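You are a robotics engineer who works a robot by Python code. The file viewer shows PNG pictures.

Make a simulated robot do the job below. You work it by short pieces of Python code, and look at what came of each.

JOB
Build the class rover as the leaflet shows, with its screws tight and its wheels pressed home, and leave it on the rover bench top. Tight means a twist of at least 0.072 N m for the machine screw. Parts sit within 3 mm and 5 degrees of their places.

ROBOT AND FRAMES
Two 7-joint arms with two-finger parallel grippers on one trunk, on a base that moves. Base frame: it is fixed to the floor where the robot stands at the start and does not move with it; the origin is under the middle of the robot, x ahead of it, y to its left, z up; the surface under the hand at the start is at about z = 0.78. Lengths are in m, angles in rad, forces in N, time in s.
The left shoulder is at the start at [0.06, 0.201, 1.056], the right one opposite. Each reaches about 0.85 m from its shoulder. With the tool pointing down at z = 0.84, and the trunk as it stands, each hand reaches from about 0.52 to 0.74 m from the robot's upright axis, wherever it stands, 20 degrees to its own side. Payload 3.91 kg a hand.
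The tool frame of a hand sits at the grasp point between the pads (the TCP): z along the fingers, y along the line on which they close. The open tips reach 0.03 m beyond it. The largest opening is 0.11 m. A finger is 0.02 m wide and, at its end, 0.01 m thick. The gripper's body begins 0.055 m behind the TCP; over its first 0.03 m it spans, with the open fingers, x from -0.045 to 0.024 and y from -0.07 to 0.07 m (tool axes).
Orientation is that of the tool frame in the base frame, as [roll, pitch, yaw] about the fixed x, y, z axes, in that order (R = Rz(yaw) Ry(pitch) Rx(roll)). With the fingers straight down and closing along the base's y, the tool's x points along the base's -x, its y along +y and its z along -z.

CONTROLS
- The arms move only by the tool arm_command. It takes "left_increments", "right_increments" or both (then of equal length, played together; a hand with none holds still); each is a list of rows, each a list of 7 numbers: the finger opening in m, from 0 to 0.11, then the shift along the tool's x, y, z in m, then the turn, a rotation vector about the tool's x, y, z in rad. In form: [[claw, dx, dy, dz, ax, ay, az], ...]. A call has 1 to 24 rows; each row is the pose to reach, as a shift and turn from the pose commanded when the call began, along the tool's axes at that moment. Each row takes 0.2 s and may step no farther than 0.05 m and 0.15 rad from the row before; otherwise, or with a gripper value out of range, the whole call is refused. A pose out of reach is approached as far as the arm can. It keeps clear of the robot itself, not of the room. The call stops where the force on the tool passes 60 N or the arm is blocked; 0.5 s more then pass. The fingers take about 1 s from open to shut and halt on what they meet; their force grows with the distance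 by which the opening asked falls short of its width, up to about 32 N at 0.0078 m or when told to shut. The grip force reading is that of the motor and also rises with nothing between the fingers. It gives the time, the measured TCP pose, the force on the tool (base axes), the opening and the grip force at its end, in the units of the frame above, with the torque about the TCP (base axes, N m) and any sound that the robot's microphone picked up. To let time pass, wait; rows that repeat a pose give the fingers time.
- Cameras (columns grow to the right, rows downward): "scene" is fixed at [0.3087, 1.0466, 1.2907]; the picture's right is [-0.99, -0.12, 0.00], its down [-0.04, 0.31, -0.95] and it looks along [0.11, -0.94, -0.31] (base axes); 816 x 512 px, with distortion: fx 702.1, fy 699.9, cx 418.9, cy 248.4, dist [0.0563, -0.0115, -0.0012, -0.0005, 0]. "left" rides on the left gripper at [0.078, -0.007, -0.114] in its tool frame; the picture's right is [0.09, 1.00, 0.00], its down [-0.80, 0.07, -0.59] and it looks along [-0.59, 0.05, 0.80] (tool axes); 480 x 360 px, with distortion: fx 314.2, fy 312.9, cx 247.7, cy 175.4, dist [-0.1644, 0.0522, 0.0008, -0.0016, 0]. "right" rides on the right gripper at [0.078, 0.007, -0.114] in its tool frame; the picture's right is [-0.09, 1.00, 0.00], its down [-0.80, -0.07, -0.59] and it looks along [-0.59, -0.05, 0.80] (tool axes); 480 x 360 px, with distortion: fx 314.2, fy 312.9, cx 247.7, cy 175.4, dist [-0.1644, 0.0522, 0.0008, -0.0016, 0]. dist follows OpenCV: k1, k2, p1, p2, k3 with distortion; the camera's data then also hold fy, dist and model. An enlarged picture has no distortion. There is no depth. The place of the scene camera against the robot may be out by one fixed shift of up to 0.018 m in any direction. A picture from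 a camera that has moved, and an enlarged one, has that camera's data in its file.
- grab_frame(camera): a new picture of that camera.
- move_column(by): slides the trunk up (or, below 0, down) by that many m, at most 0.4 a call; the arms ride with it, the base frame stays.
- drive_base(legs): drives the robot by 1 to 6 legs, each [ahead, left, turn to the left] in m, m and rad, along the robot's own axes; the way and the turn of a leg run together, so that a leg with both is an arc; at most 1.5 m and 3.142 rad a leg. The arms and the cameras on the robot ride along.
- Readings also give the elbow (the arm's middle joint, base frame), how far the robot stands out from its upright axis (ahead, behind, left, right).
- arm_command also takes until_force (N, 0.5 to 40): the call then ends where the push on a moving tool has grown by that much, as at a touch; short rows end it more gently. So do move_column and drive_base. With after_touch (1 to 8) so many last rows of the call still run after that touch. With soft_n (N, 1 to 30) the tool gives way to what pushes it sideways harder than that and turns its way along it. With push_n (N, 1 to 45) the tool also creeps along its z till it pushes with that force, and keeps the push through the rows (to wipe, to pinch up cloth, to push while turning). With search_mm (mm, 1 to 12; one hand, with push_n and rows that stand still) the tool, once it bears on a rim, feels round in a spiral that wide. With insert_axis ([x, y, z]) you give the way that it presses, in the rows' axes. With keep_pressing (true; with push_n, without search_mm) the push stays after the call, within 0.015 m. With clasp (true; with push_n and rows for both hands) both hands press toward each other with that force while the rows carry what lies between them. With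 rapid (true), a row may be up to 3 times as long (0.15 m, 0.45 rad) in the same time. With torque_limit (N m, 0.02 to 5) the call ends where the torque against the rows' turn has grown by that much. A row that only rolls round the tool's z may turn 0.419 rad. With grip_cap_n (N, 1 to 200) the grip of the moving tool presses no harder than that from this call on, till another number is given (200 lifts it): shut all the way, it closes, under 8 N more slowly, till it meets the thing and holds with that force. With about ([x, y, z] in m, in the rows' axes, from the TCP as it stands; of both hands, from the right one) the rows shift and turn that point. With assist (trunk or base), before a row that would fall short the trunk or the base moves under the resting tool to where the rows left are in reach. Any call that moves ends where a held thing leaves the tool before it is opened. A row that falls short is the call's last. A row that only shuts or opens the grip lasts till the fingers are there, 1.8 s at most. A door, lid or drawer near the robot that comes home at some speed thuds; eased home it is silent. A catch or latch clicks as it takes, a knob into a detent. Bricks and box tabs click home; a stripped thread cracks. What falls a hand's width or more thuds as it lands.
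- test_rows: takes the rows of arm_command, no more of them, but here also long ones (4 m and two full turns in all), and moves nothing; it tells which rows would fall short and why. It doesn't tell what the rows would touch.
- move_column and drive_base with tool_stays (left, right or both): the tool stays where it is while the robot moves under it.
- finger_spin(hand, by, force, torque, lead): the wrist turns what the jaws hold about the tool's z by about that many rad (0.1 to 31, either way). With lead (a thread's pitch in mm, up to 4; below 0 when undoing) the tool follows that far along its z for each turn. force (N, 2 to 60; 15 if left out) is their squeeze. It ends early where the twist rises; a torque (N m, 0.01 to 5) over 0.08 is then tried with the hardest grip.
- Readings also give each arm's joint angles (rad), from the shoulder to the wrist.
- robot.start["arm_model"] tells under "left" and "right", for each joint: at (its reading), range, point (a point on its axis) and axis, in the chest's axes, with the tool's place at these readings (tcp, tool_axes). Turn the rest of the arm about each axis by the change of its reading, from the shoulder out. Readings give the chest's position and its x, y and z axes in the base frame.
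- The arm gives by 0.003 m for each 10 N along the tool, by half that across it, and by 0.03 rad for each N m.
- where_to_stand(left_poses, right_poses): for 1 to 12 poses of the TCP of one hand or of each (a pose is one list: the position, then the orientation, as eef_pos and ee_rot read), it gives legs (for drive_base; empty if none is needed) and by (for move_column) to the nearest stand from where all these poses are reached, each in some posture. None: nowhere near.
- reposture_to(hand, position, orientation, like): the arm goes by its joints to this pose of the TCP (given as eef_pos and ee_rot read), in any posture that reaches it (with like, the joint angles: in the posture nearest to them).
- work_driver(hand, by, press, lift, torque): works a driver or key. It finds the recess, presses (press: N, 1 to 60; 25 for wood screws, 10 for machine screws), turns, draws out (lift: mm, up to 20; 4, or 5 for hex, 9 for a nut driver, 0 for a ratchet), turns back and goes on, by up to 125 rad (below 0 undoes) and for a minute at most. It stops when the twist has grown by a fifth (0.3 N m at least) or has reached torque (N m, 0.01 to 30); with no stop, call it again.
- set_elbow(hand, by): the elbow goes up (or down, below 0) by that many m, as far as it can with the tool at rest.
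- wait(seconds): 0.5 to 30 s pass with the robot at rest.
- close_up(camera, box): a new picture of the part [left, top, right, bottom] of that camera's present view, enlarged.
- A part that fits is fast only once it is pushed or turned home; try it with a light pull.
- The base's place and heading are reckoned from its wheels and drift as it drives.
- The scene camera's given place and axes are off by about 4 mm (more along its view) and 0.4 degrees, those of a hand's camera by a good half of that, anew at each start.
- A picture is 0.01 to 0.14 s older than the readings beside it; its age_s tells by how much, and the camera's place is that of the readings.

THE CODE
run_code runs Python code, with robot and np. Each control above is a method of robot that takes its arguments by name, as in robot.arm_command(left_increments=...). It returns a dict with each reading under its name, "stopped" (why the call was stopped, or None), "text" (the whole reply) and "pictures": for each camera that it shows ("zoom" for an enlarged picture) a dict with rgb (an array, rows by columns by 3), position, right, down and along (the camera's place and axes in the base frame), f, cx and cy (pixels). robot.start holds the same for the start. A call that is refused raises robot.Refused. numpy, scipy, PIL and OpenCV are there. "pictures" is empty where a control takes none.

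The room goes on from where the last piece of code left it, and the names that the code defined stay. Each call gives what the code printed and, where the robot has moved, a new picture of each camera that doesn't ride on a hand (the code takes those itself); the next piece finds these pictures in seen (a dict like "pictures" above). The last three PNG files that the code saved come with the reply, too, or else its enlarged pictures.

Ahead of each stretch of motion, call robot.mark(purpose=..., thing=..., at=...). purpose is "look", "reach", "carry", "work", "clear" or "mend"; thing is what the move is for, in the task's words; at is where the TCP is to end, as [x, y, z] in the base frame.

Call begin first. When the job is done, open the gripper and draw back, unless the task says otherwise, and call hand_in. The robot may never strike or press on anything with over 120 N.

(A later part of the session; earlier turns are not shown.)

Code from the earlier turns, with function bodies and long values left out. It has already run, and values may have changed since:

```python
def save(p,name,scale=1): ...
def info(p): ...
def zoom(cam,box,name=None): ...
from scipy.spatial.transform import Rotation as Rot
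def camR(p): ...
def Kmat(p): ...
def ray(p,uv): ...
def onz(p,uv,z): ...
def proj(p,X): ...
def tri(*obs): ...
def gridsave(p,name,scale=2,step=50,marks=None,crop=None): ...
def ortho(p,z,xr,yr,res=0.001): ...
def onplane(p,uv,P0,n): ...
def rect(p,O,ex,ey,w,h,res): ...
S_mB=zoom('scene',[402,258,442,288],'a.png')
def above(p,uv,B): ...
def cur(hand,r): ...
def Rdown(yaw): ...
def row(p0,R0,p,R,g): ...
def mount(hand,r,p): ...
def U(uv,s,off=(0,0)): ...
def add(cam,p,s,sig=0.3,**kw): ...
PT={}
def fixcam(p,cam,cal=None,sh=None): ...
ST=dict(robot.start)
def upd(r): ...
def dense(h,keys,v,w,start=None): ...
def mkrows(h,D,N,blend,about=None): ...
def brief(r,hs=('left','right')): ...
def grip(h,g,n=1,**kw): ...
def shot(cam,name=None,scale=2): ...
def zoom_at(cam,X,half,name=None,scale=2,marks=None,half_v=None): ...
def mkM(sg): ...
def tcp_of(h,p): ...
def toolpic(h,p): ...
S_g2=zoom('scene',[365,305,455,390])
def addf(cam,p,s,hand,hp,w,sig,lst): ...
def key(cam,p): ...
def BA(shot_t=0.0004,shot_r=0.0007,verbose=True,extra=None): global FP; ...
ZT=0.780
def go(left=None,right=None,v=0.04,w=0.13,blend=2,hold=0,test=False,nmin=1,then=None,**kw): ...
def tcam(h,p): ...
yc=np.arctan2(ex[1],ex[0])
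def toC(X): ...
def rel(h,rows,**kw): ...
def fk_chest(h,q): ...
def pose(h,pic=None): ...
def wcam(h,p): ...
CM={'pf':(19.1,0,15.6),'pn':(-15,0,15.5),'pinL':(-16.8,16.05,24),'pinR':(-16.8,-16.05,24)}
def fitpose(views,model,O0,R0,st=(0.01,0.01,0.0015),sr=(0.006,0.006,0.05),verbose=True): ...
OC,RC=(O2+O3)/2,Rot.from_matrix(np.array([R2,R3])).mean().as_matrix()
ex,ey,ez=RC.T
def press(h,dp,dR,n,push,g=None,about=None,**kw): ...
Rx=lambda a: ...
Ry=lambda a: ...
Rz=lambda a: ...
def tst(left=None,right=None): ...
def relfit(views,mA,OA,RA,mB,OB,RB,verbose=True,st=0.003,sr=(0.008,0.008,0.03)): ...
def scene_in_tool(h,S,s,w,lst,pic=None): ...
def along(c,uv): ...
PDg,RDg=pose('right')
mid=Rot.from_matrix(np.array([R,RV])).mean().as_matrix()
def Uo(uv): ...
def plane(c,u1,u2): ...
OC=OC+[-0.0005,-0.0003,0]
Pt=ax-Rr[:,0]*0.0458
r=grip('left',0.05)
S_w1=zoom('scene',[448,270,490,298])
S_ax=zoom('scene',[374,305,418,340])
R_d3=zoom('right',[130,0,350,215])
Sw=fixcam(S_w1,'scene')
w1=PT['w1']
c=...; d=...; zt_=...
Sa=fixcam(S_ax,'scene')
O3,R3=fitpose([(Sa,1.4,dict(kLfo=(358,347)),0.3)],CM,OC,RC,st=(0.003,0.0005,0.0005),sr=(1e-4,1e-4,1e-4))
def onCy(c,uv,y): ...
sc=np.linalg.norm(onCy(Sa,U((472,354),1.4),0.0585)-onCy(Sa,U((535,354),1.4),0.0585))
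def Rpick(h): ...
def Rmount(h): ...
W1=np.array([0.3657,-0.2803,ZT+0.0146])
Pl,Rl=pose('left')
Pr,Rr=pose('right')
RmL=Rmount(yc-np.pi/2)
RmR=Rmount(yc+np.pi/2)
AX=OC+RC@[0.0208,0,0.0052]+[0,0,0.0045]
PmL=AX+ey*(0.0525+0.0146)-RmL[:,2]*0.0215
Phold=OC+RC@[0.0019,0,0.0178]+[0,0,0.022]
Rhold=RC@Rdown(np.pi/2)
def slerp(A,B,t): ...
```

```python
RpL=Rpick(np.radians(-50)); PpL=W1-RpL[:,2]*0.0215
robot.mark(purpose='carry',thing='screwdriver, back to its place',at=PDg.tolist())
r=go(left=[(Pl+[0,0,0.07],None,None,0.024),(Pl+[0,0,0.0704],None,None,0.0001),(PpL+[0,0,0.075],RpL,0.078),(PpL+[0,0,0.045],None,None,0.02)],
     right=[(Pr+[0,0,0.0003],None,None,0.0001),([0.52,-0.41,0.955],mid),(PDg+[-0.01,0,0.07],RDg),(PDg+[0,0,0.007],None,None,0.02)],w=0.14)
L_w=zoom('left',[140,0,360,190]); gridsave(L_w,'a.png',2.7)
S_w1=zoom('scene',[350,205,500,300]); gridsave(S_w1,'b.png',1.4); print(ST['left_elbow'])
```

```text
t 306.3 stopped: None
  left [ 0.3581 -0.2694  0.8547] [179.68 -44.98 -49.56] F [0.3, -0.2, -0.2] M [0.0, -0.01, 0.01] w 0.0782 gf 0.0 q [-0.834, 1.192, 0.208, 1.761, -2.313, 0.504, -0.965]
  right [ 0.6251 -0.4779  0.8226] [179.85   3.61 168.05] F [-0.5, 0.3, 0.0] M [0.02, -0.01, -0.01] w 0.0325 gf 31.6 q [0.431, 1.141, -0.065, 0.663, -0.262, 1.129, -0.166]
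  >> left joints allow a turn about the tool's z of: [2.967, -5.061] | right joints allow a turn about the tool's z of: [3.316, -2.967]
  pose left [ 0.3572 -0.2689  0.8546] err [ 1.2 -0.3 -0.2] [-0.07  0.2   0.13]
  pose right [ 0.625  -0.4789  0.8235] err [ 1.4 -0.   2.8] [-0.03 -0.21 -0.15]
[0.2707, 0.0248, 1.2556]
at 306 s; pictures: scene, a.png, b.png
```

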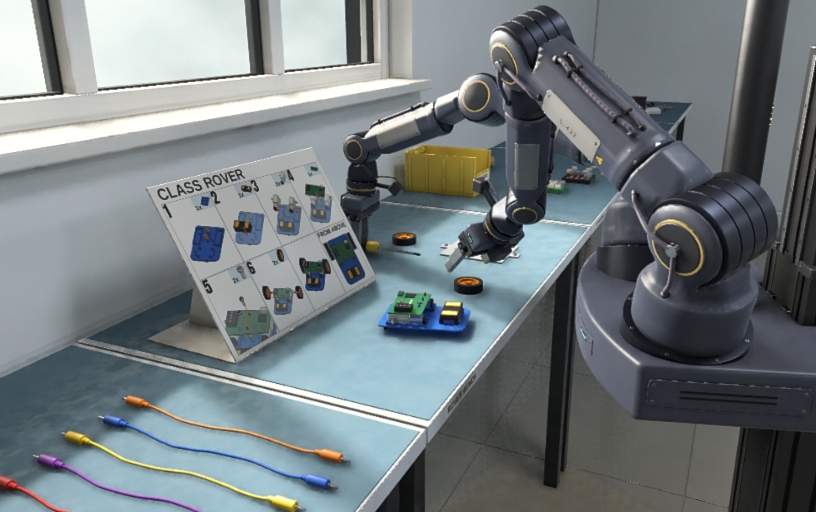

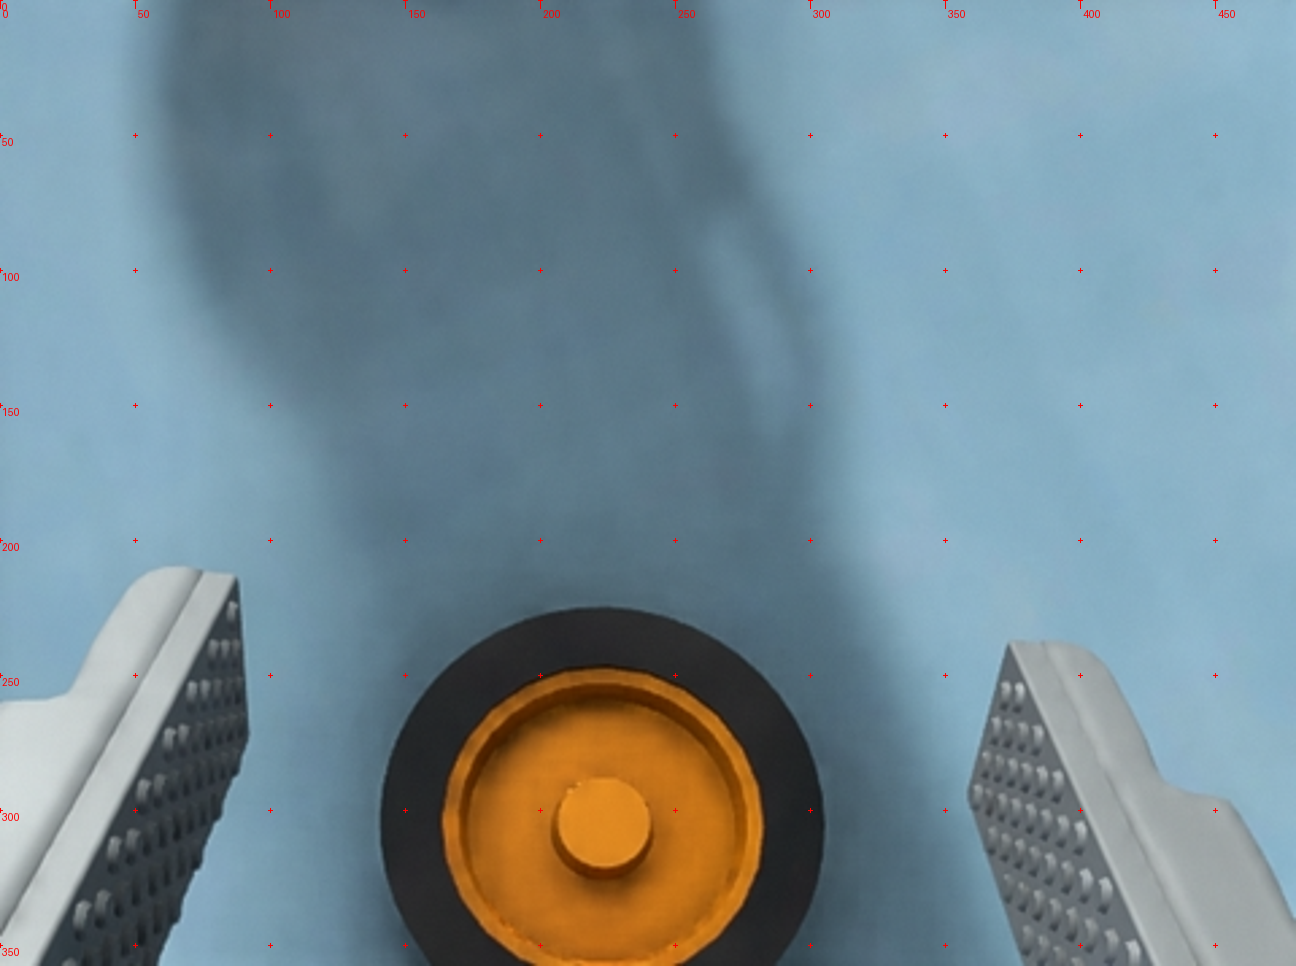

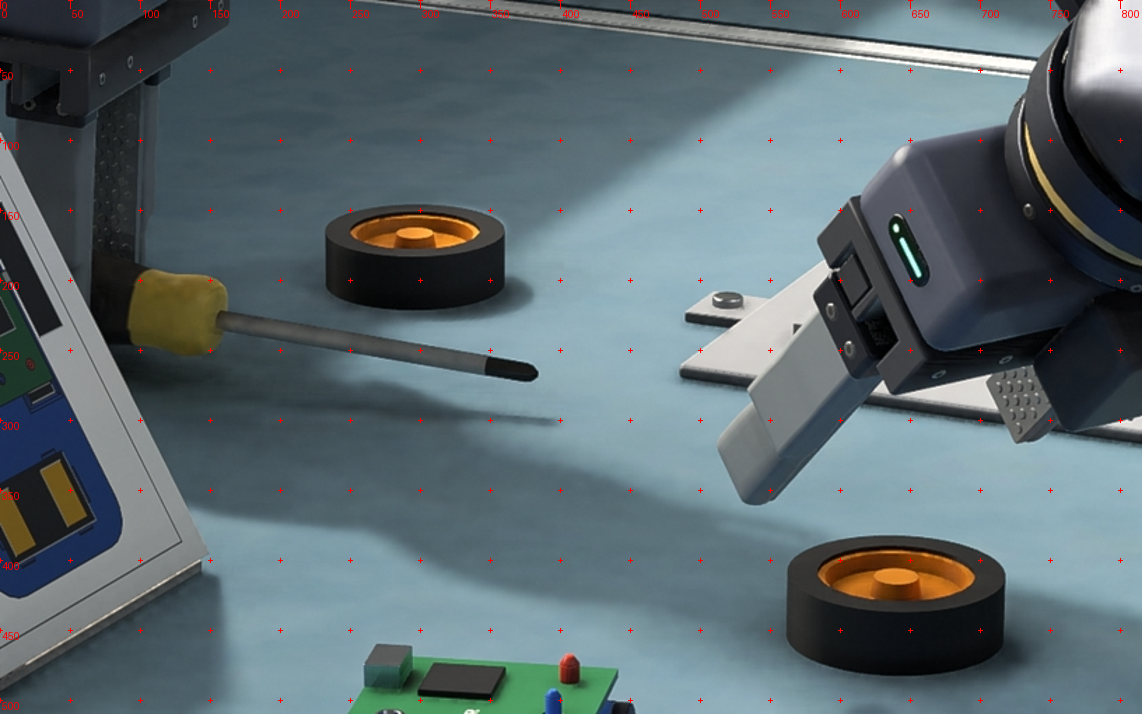

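```python
W=wcam('left',L_w); c=onz(W,U((604,822),2.7),0.797); print(c,np.linalg.norm(onz(W,U((380,824),2.7),0.798)-onz(W,U((826,824),2.7),0.798)))
W1=np.array([c[0],c[1],ZT+0.0153]); PpL=W1-RpL[:,2]*0.0215
robot.mark(purpose='reach',thing='wheel',at=PpL.tolist())
r=go(left=[(PpL+[0,0,0.018],RpL,0.072),(PpL,None,None,0.008)],right=[(PDg+[0,0,0.0002],RDg)],v=0.015,then={'left':0.0,'right':0.048})
L_w2=zoom('left',[140,50,360,220]); gridsave(L_w2,'a.png',2.7)
S_w1=zoom('scene',[435,250,515,305]); gridsave(S_w1,'b.png',1.4)
```

```text
[ 0.3661 -0.2802  0.797 ] 0.05800154244508045
t 309.0 stopped: None
  left [ 0.3555 -0.2685  0.8098] [-179.85  -45.03  -49.96] F [-0.1, 0.0, -0.7] M [0.0, 0.01, 0.01] w 0.0571 gf 32.0 q [-0.785, 1.316, 0.234, 1.73, -2.442, 0.579, -0.897]
  right [ 0.6226 -0.4798  0.8132] [179.74   3.32 168.51] F [0.3, -0.2, -0.1] M [0.01, 0.01, -0.01] w 0.0484 gf 0.0 q [0.44, 1.155, -0.063, 0.663, -0.262, 1.119, -0.178]
  >> left joints allow a turn about the tool's z of: [2.967, -5.061] | right joints allow a turn about the tool's z of: [3.316, -2.967]
  pose left [ 0.3549 -0.2685  0.8098] err [-1.4  0.1 -0.7] [ 0.08 -0.1   0.11]
  pose right [ 0.6229 -0.48    0.8139] err [-0.7 -1.1 -0. ] [ 0.13 -0.02  0.28]
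at 309 s; pictures: scene, a.png, b.png
```

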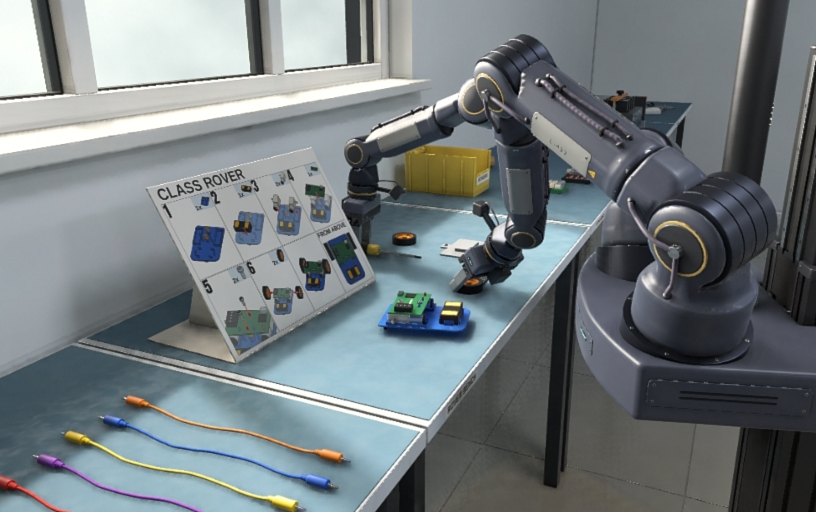

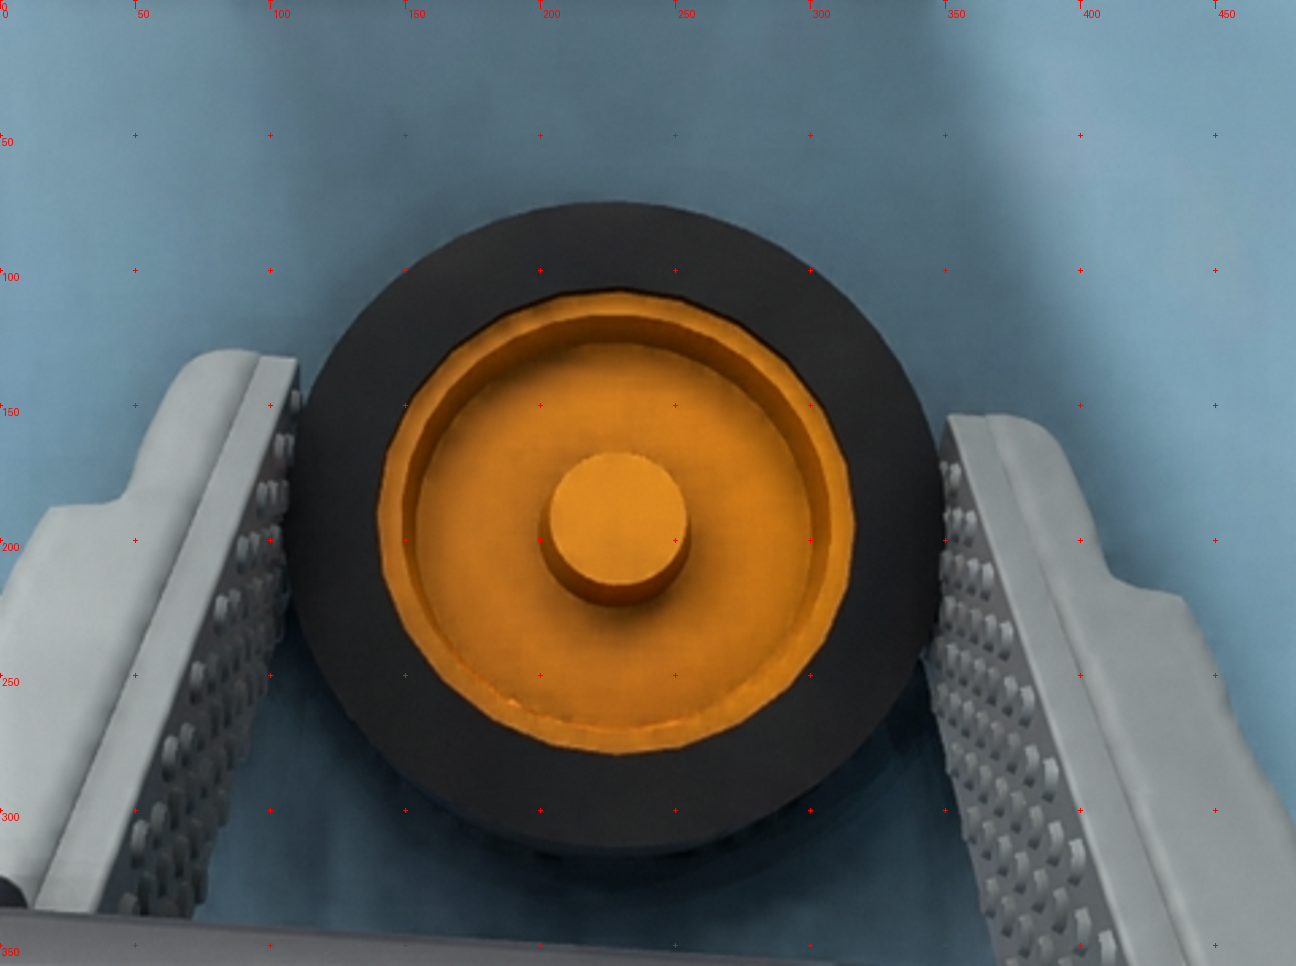

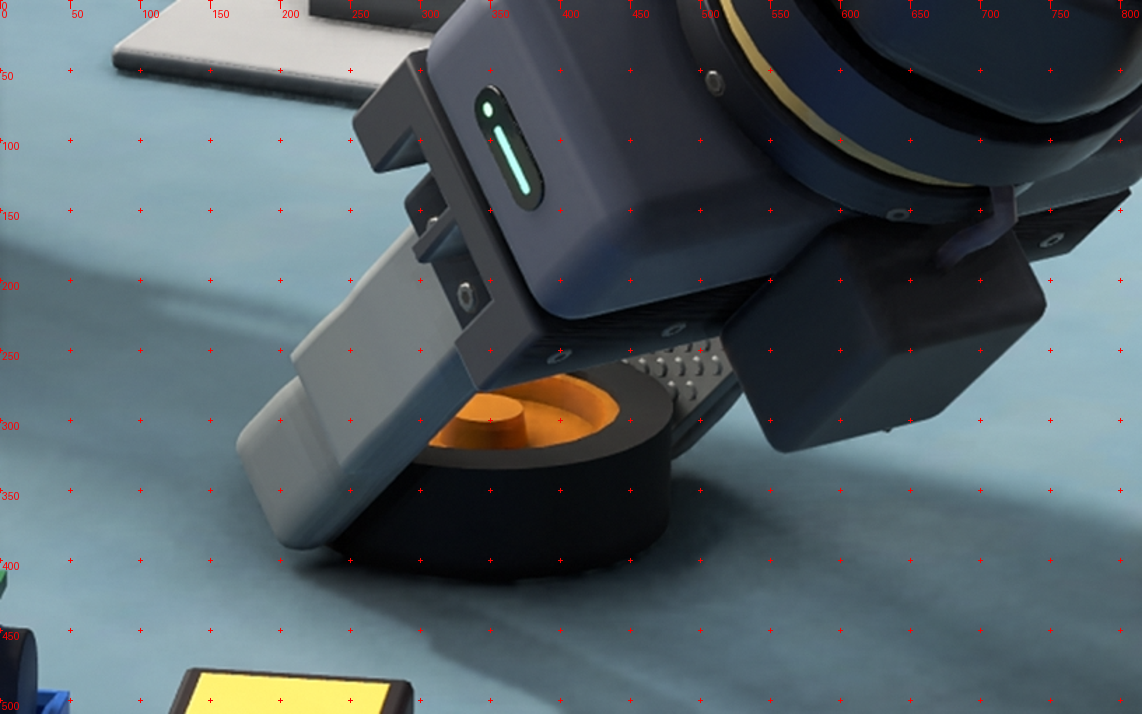

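```python
def wheel_in_tool(h,pic,s,hub,edge):
    P,R=pose(h); T=tcam(h,pic); a=R.T@[0,0,-1.]; top=R.T@(np.array([P[0],P[1],0.798])-P)
    E=np.array([onplane(T,U(u,s),top,a) for u in edge]); b1=np.array([0,1.,0]); b1-=a*(a@b1); b1/=np.linalg.norm(b1); b2=np.cross(a,b1)
    xy=np.c_[(E-top)@b1,(E-top)@b2]; sol=np.linalg.lstsq(np.c_[2*xy,np.ones(len(xy))],(xy**2).sum(1),rcond=None)[0]
    c=top+sol[0]*b1+sol[1]*b2; hb=onplane(T,U(hub,s),top+a*0.001,a)-a*0.001
    print('radius',np.sqrt(sol[2]+sol[0]**2+sol[1]**2),'centre',c*1000,'hub',hb*1000,'axis',a)
    return (c+hb)/2+a*0.018,a
boreL,aL=wheel_in_tool('left',L_w2,2.7,(619,518),[(616,201),(288,520),(944,520),(616,846),(385,290),(848,292)]); print(boreL*1000)
def align(R,a_t,a_w):
    v=R@a_t; ax=np.cross(v,a_w); n_=np.linalg.norm(ax); return Rot.from_rotvec(ax/n_*np.arcsin(n_)).as_matrix()@R if n_>1e-9 else R
RmL=align(Rmount(yc-np.pi/2),aL,-ey); shL=OC+RC@[0.0208,0.060,0.0052]
PsL=shL+ey*0.02+[0,0,0.040]-RmL@boreL; print(PsL)
Pl,Rl=pose('left'); Pr,Rr=pose('right'); Phold=OC+RC@[0.0019,0,0.0178]+[0,0,0.021]
robot.mark(purpose='carry',thing='wheel',at=PsL.tolist())
r=go(left=[(Pl+[0,0,0.05],None,None,0.025),([0.42,-0.11,0.925],slerp(Rl,RmL,0.5)),(PsL+[0,0.005,0.012],RmL),(PsL,None,None,0.012)],
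     right=[(Pr+[0,0,0.06],None,None,0.02),([0.49,-0.40,0.925],Rdown(0.35),0.06,0.03),(Phold+[0,-0.03,0.06],Rhold,0.076),(Phold+[0,0,0.03],None,None,0.02)],w=0.145)
L_m=zoom('left',[100,0,400,225]); gridsave(L_m,'a.png',2.7)
R_m=zoom('right',[110,0,400,215]); gridsave(R_m,'b.png',2.7); print(ST['left_elbow'],ST['right_elbow'])
```

```text
radius 0.028839039564495877 centre [ 2.8721  0.131  19.6229] hub [ 2.7583  0.0192 19.5094] axis [-0.7072  0.0022  0.707 ]
[-9.9143  0.1149 32.2924]
[0.4801 0.0135 0.8627]
t 315.5 stopped: None
  left [0.4816 0.0138 0.863 ] [-179.97   45.26   87.83] F [0.4, 0.1, -0.3] M [0.03, -0.01, -0.01] w 0.0571 gf 32.7 q [0.447, 1.066, 0.723, 1.702, -0.335, 0.572, -1.346]
  right [ 0.4575 -0.0954  0.8689] [179.45  -0.69 -91.85] F [0.6, -0.3, -0.1] M [-0.03, -0.01, 0.0] w 0.0765 gf 0.1 q [-0.108, 0.794, 0.213, 1.77, -0.698, 0.836, -0.728]
  >> left joints allow a turn about the tool's z of: [2.269, -5.411] | right joints allow a turn about the tool's z of: [5.061, -2.618]
  pose left [0.4811 0.013  0.8635] err [ 0.9 -0.5  0.7] [-0.02 -0.01 -0.17]
  pose right [ 0.4576 -0.0959  0.8687] err [-0.3 -0.2 -2.4] [-0.44 -0.05  0.01]
[0.3268, 0.3763, 1.163] [0.3011, -0.257, 1.2869]
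at 316 s; pictures: scene, a.png, b.png
```

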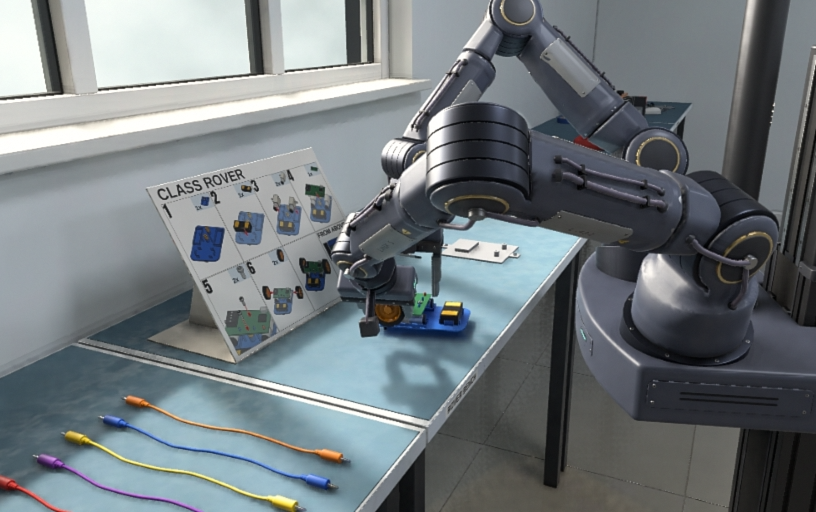

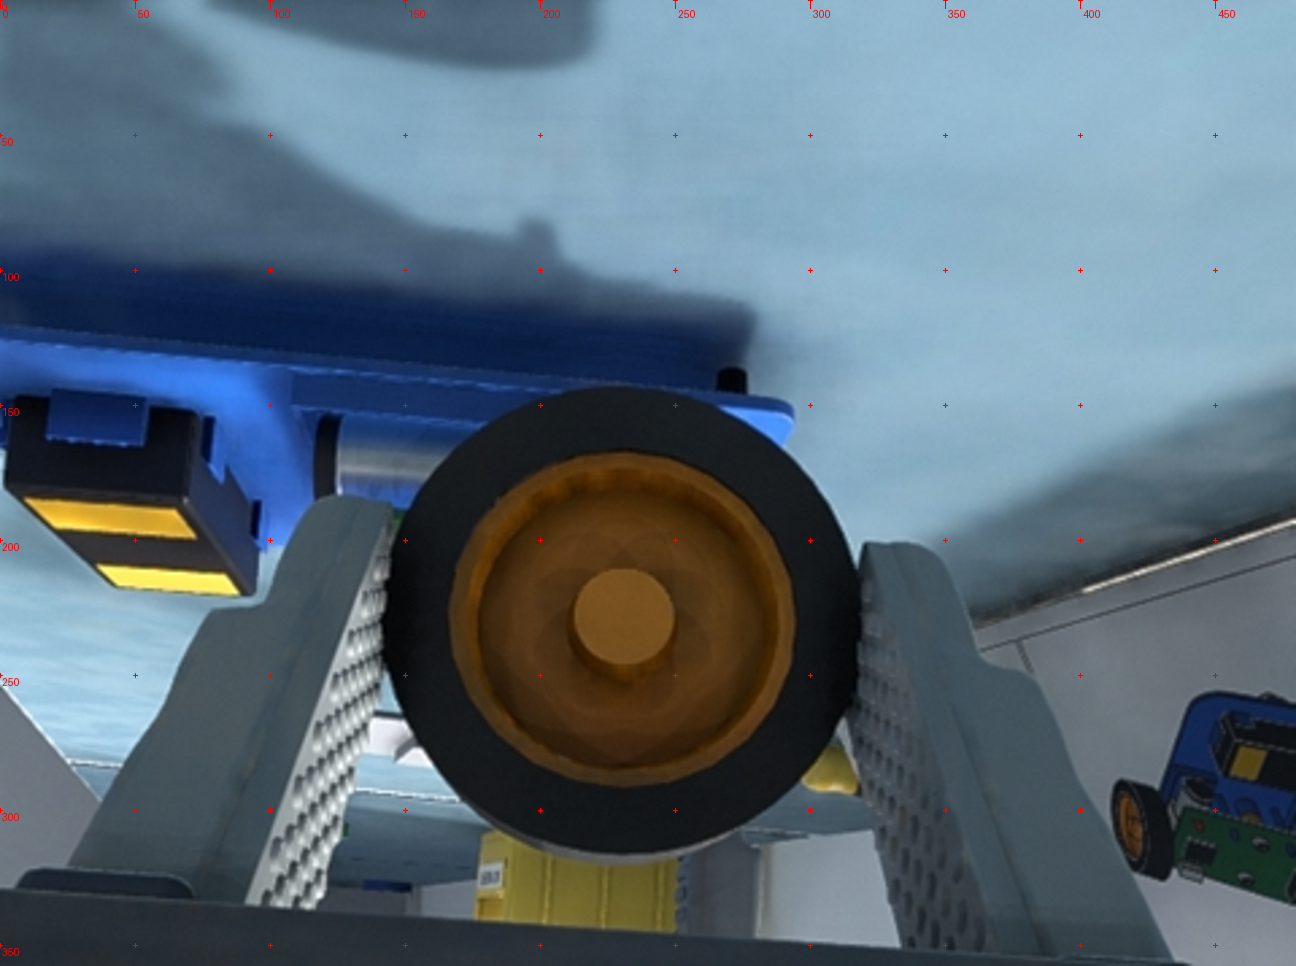

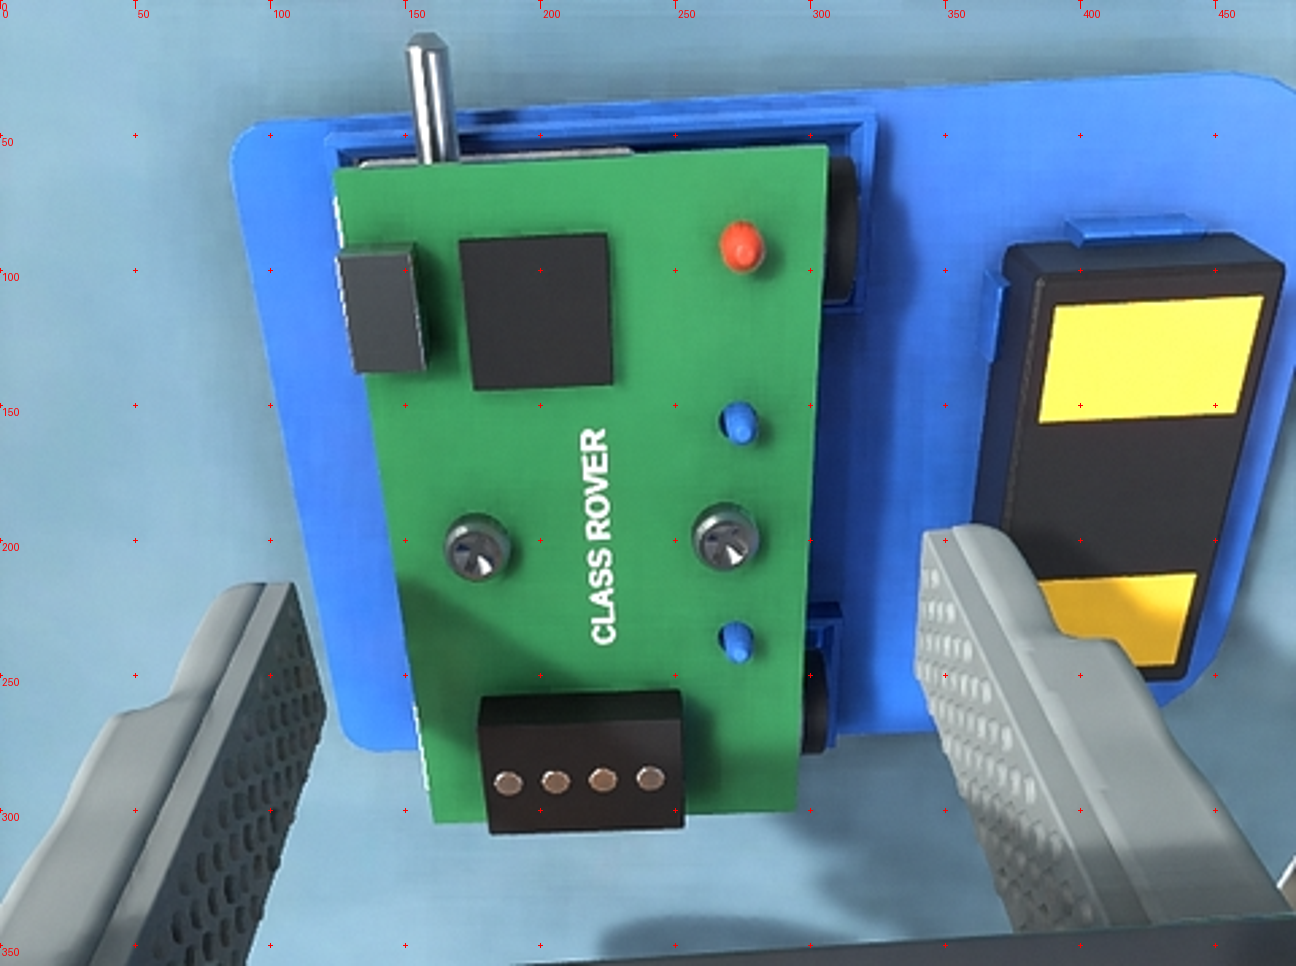

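```python
W=wcam('right',R_m)
OC0,RC0=OC.copy(),RC.copy()
Dc=dict(pinR=(741,430),pinL=(738,647),kRno=(877,119),kRfo=(323,143),kRni=(864,314),kLni=(842,618))
Dbb=dict(cfR=(334,170),cnR=(827,145),cnL=(794,811),cfL=(434,823))
Sa=fixcam(S_ax,'scene')
S_r=zoom('scene',[410,290,478,340]); gridsave(S_r,'a.png',1.5)
OC,RC=fitpose([(W,2.7,Dc,0.2)],CM,OC0,RC0,st=(0.005,0.005,0.0005),sr=(0.002,0.002,0.1)); ex,ey,ez=RC.T; yc=np.arctan2(ex[1],ex[0]); print(OC,np.degrees(yc))
def onC(c,uv,z): return np.round((onplane(c,uv,OC+ez*z/1000,ez)-OC)@RC*1000,2)
for k,u in Dbb.items(): print(k,onC(W,U(u,2.7),17.8))
for k,u in dict(y1=(1054,305),y2=(1264,296),y3=(1236,413),y4=(1039,423),y5=(1196,573),y6=(1178,663)).items(): print(k,onC(W,U(u,2.7),12.0))
print('right shaft',onC(W,U((427,34),2.7),5.2),onC(W,U((428,50),2.7),5.2),onC(W,U((438,150),2.7),5.2))
O3,R3=fitpose([(Sa,1.4,dict(kLfo=(358,347)),0.3)],CM,OC,RC,st=(0.003,0.0005,0.0005),sr=(1e-4,1e-4,1e-4))
for nm,u,y in[('tip',(500,361),0.060),('base',(537,291),0.0453),('board',(401,152),0.0478),('board2',(1080,197),0.0478)]:
    X=onplane(Sa,U(u,1.4),O3+R3@[0,y,0],R3[:,1]); print(nm,np.round((X-O3)@R3*1000,1),X)
```

```text
shift [ 0.2 -4.2 -1.1] turn [ 0.05 -0.01 -2.43] res {'pinR': 0.45, 'pinL': 1.02, 'kRno': 0.51, 'kRfo': 0.25, 'kRni': 0.25, 'kLni': 0.09}
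[ 0.456  -0.0998  0.8013] -4.290879178994955
cfR [ 31.13 -47.73  17.8 ]
cnR [-26.75 -47.86  17.8 ]
cnL [-26.7   48.73  17.8 ]
cfL [31.3  48.61 17.8 ]
y1 [-57.89 -26.91  12.  ]
y2 [-84.71 -26.86  12.  ]
y3 [-84.77 -11.57  12.  ]
y4 [-58.3  -11.34  12.  ]
y5 [-84.62  12.21  12.  ]
y6 [-85.22  27.36  12.  ]
right shaft [ 20.03 -59.98   5.2 ] [ 20.12 -58.31   5.2 ] [ 20.25 -47.38   5.2 ]
shift [ 0.7 -0.1  0.4] turn [ 0. -0. -0.] res {'kLfo': 0.13}
tip [20.3 60.   5.2] [ 0.4814 -0.0417  0.8065]
base [20.5 45.3  5.2] [ 0.4806 -0.0563  0.8064]
board [31.4 47.8 18.1] [ 0.4917 -0.0546  0.8192]
board2 [-26.6  47.8  18.3] [ 0.4339 -0.0503  0.8201]
at 316 s; pictures: a.png
```

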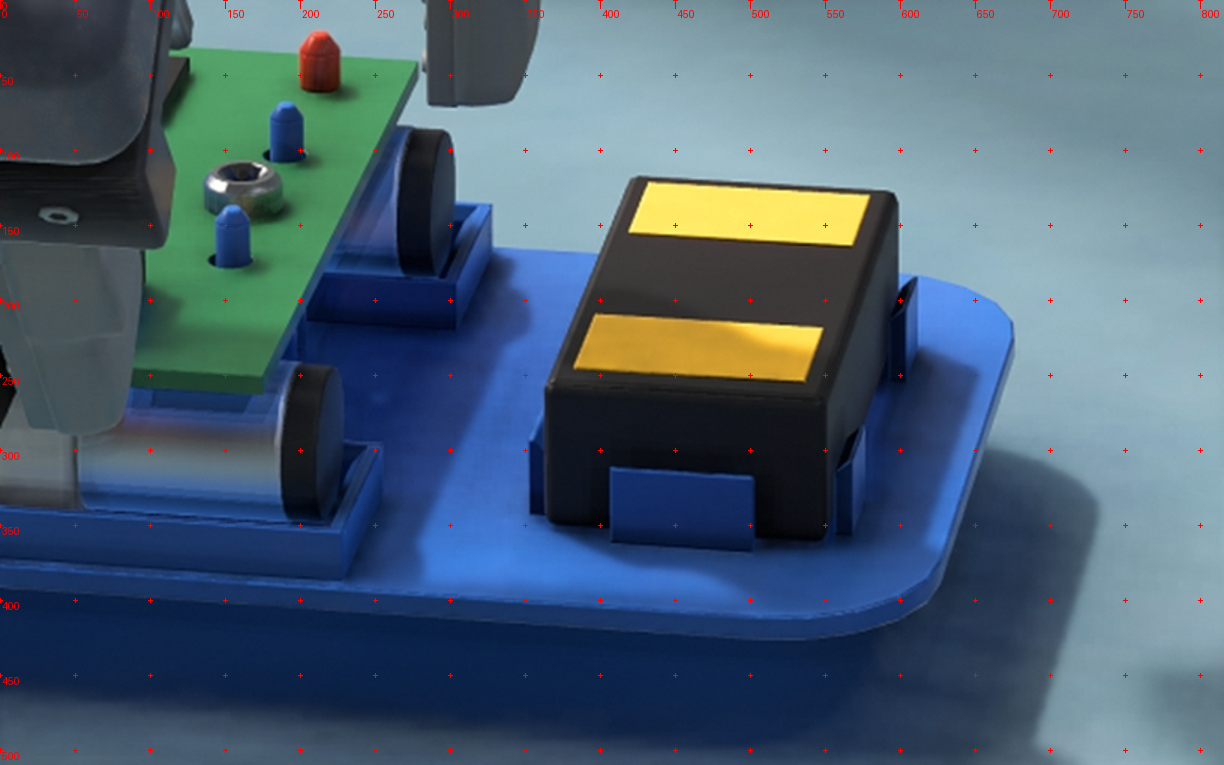

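```python
OC[2]=0.8017
Rhold=RC@Rdown(np.pi/2); Phold=OC+RC@[0.0022,0,0.0178+0.021]
robot.mark(purpose='reach',thing='rover, to hold it by its board',at=Phold.tolist())
r=go(right=[(Phold+ez*0.014,Rhold,0.070),(Phold,None,None,0.008)],v=0.012,then={'right':0.0})
R_m2=zoom('right',[110,0,400,215]); gridsave(R_m2,'b.png',2.7)
```

```text
t 318.0 stopped: None
  right [ 0.4598 -0.0988  0.8394] [179.05  -0.17 -94.48] F [-2.5, -0.3, 2.4] M [0.01, 0.03, 0.02] w 0.0571 gf 31.9 q [-0.096, 0.855, 0.178, 1.766, -0.719, 0.764, -0.686]
  >> right joints allow a turn about the tool's z of: [5.061, -2.618]
  pose right [ 0.4595 -0.0993  0.8395] err [ 0.9  0.7 -0.9] [ 0.06  0.27 -0.09]
at 318 s; pictures: scene, b.png
```

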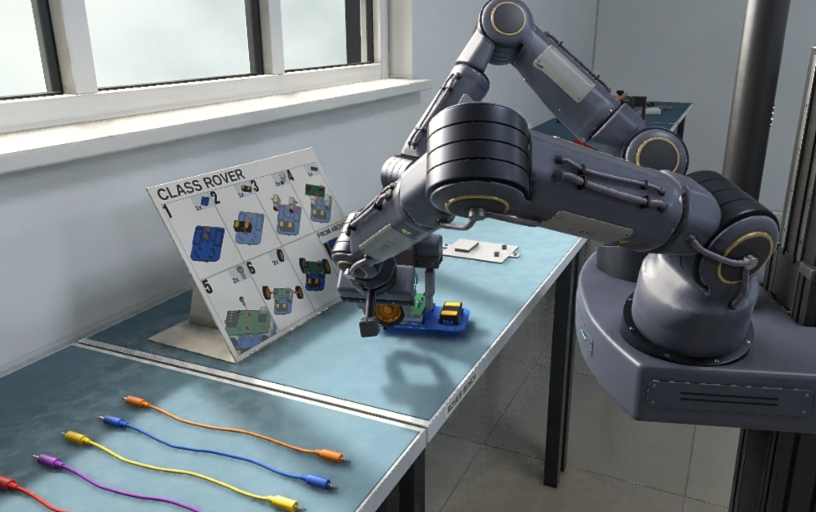

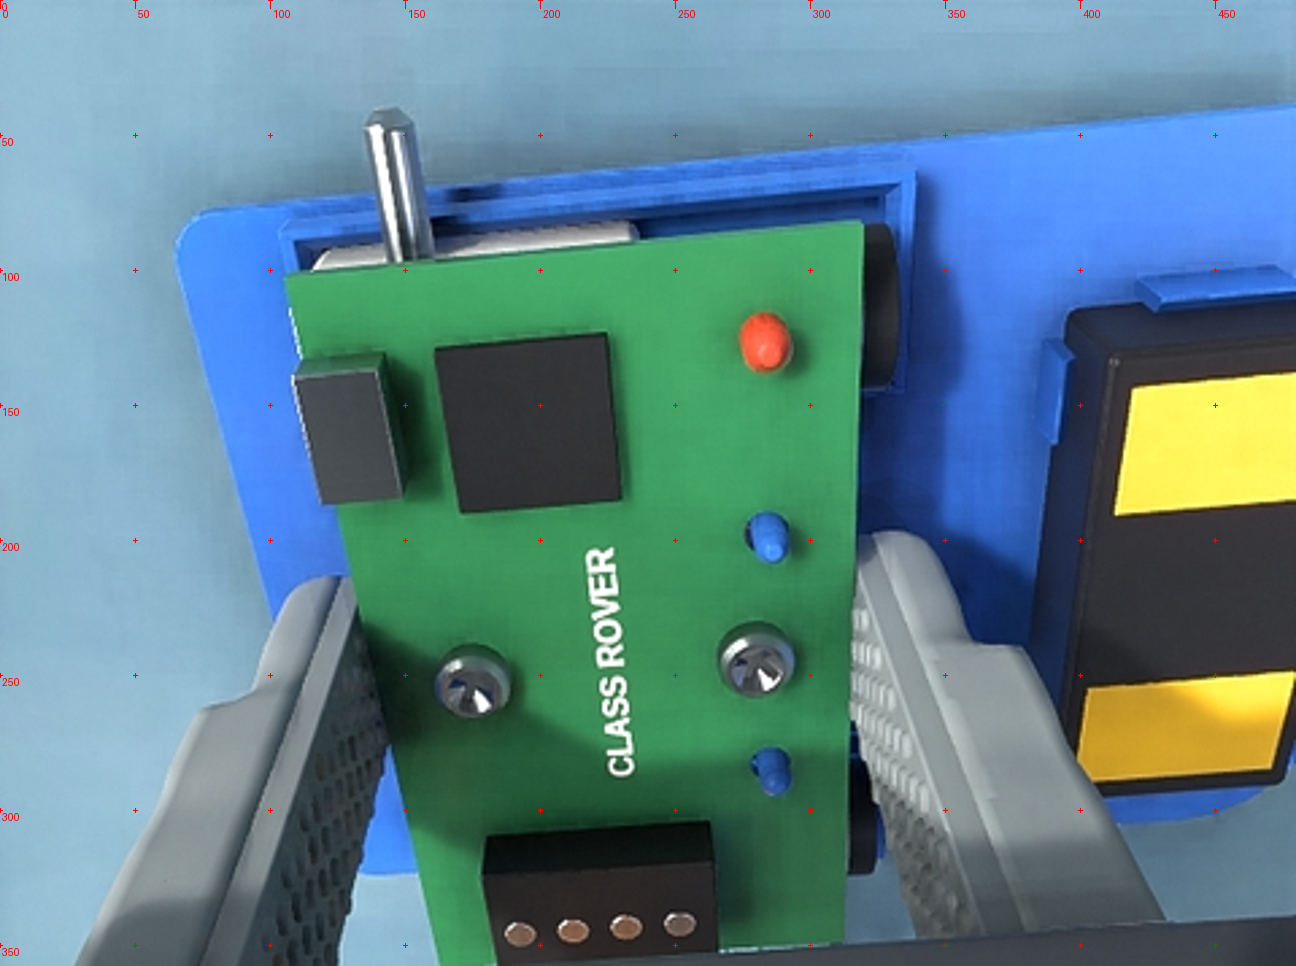

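```python
CM.update(cfR=(31.2,-47.6,17.8),cnR=(-26.7,-47.7,17.8),cnL=(-26.7,48.0,17.8),cfL=(31.2,48.0,17.8),y1=(-58.1,-26.95,12),y2=(-84.3,-26.95,12),y3=(-84.3,-11.5,12),y4=(-58.1,-11.5,12),y5=(-84.3,11.7,12),y6=(-84.3,27.0,12),y7=(-58.1,27.0,12),y8=(-58.1,11.7,12),shR=(20.2,-60,5.2),shL=(20.4,60,5.2),tL1=(-63.2,33,3),tL2=(-79.3,33,3))
Pr,Rr=pose('right'); T=tcam('right',R_m2)
ro_t,rR_t=fitpose([(T,2.7,dict(cfR=(285,275),cnR=(864,222),cnL=(843,943),kRno=(916,170),kRfo=(279,229),kRni=(905,392),y1=(1130,387),y4=(1114,516),y8=(1086,688),y7=(1077,783),y6=(1275,768),y5=(1293,671),pinR=(772,548),pinL=(776,783)),0.2)],CM,Rr.T@(OC-Pr),Rr.T@RC,st=(0.003,0.003,0.001),sr=(0.005,0.005,0.02))
print('right shaft',np.round((onplane(T,U((386,109),2.7),ro_t+rR_t@[0,0,0.0052],rR_t[:,2])-ro_t)@rR_t*1000,2))
O1,R1=Pr+Rr@ro_t,Rr@rR_t; yc=np.arctan2(R1[1,0],R1[0,0]); print(O1,np.degrees(Rot.from_matrix(R1).as_euler('xyz')))
cas=np.array([-0.092,0,-0.022]); RC=Rz(yc)@Ry(np.radians(0.85-2.9)); OC=O1+R1@cas-RC@cas; ex,ey,ez=RC.T
Rr2=RC@rR_t.T; Pr2=OC-Rr2@ro_t; shL=OC+RC@np.array(CM['shL'])/1000; print('shaft',shL,Pr2-Pr)
RmL=align(Rmount(yc-np.pi/2),aL,-ey); PsL=shL+ey*0.007-RmL@boreL
robot.mark(purpose='carry',thing='wheel, in line with the left shaft',at=PsL.tolist())
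r=go(left=[(PsL+ey*0.008+[0,0,0.003],RmL,None,0.01),(PsL,None,None,0.004)],right=[(Pr2,Rr2,None,0.002)])
L_m=zoom('left',[0,60,380,260]); gridsave(L_m,'a.png',2.7)
R_m2=zoom('right',[110,0,400,215]); gridsave(R_m2,'b.png',2.7)
```

```text
shift [-0.2 -0.7 -0.4] turn [-0.26 -0.61  0.23] res {'cfR': 0.17, 'cnR': 0.21, 'cnL': 0.23, 'kRno': 0.29, 'kRfo': 0.17, 'kRni': 0.32, 'y1': 0.5, 'y4': 0.12, 'y8': 0.49, 'y7': 0.51, 'y6': 0.44, 'y5': 0.49, 'pinR': 0.26, 'pinL': 0.73}
right shaft [ 20.41 -59.8    5.2 ]
[ 0.4566 -0.0997  0.8021] [ 0.4228  0.8884 -4.5235]
shaft [ 0.4804 -0.0412  0.8127] [-0.0031  0.0007  0.0048]
t 320.0 stopped: None
  left [ 0.4842 -0.0041  0.8274] [179.74  45.38  85.37] F [-0.5, -0.5, -0.5] M [0.02, 0.02, -0.05] w 0.0571 gf 32.1 q [0.41, 1.171, 0.689, 1.641, -0.372, 0.557, -1.382]
  right [ 0.4557 -0.0987  0.8444] [-177.79   -0.57  -94.48] F [0.0, 0.4, -1.2] M [-0.02, -0.05, -0.01] w 0.0571 gf 31.8 q [-0.136, 0.824, 0.145, 1.819, -0.766, 0.707, -0.621]
  >> left joints allow a turn about the tool's z of: [2.094, -5.411] | right joints allow a turn about the tool's z of: [5.061, -2.618]
  pose left [ 0.4836 -0.0046  0.8281] err [ 0.4 -0.2 -0.5] [-0.41 -0.11  0.25]
  pose right [ 0.4561 -0.0987  0.8443] err [-0.3 -0.1 -0.1] [-0.04 -0.22  0.  ]
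at 320 s; pictures: scene, a.png, b.png
```

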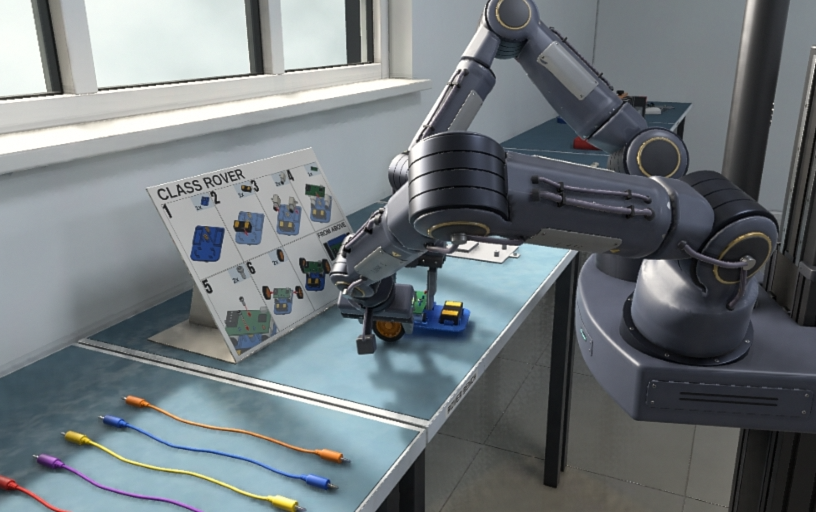

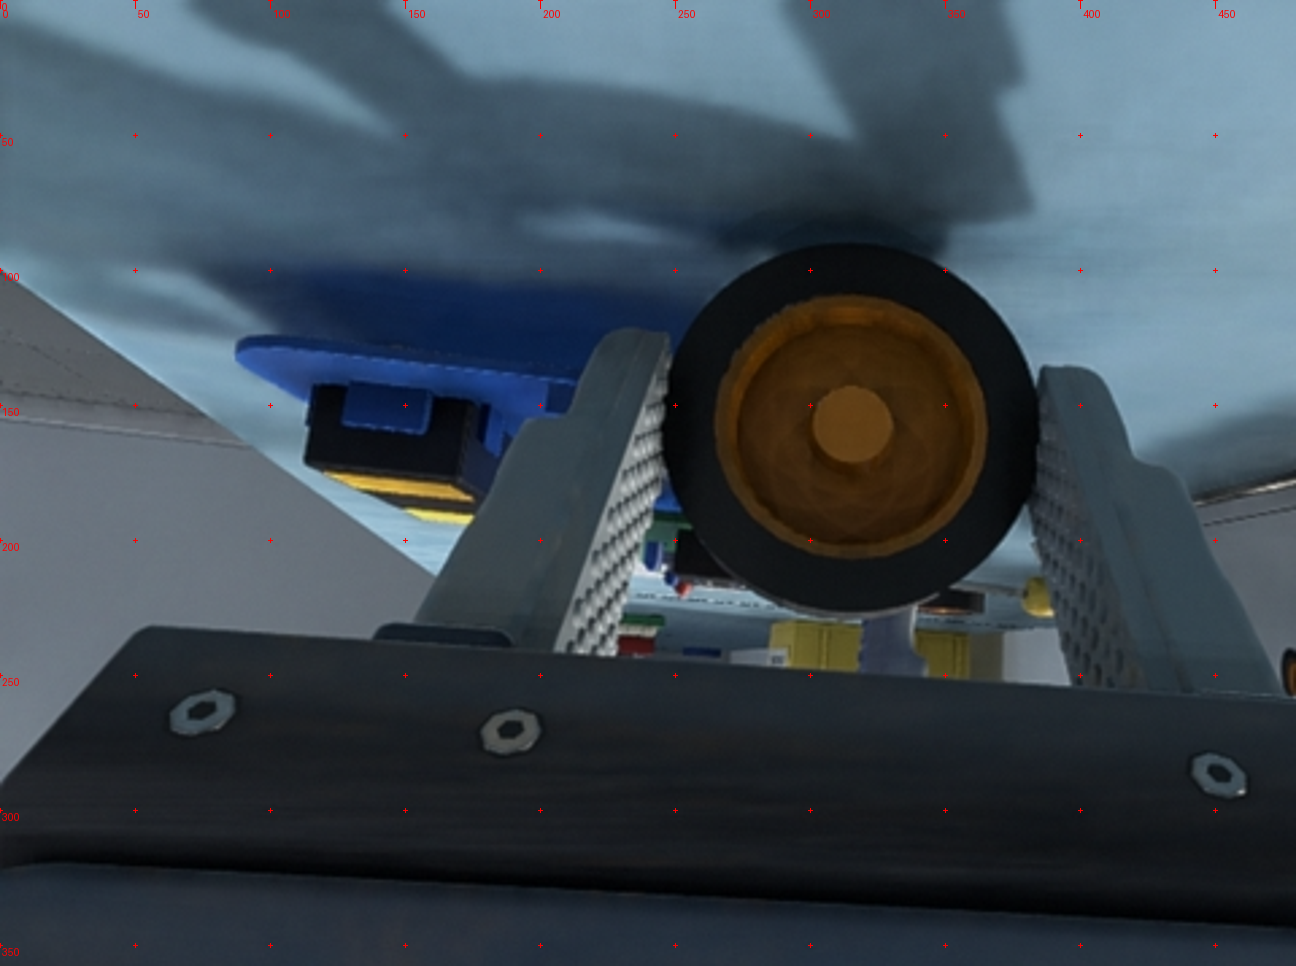

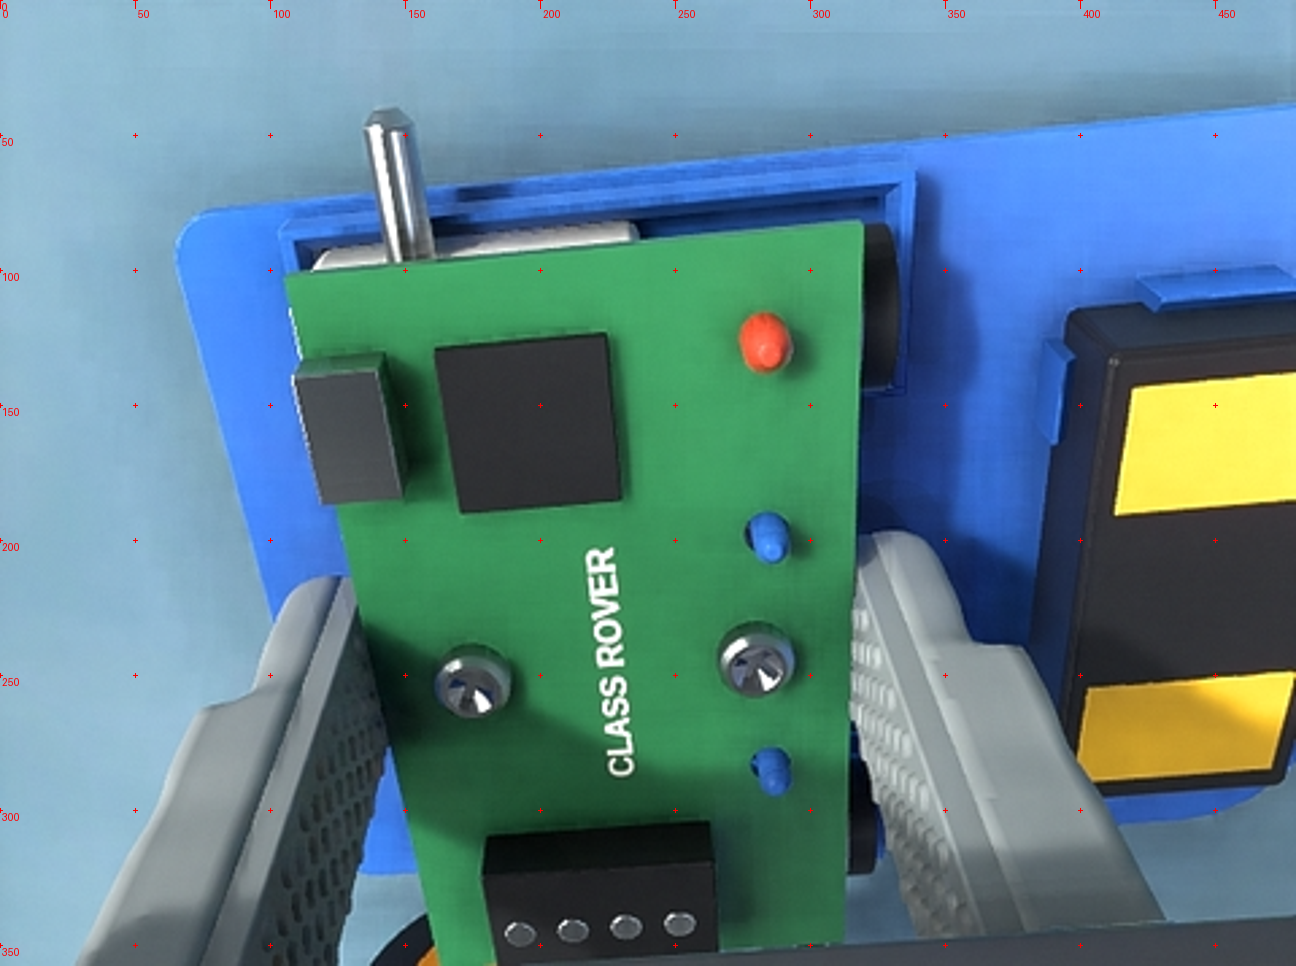

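```python
L_m1=zoom('left',[160,150,260,225]); gridsave(L_m1,'a.png',2.7)
L_m2=zoom('left',[85,120,175,195]); gridsave(L_m2,'b.png',2.5)
S_r=zoom('scene',[368,285,472,348]); gridsave(S_r,'c.png',1.6)
```

```text
at 320 s; pictures: a.png, b.png, c.png
```

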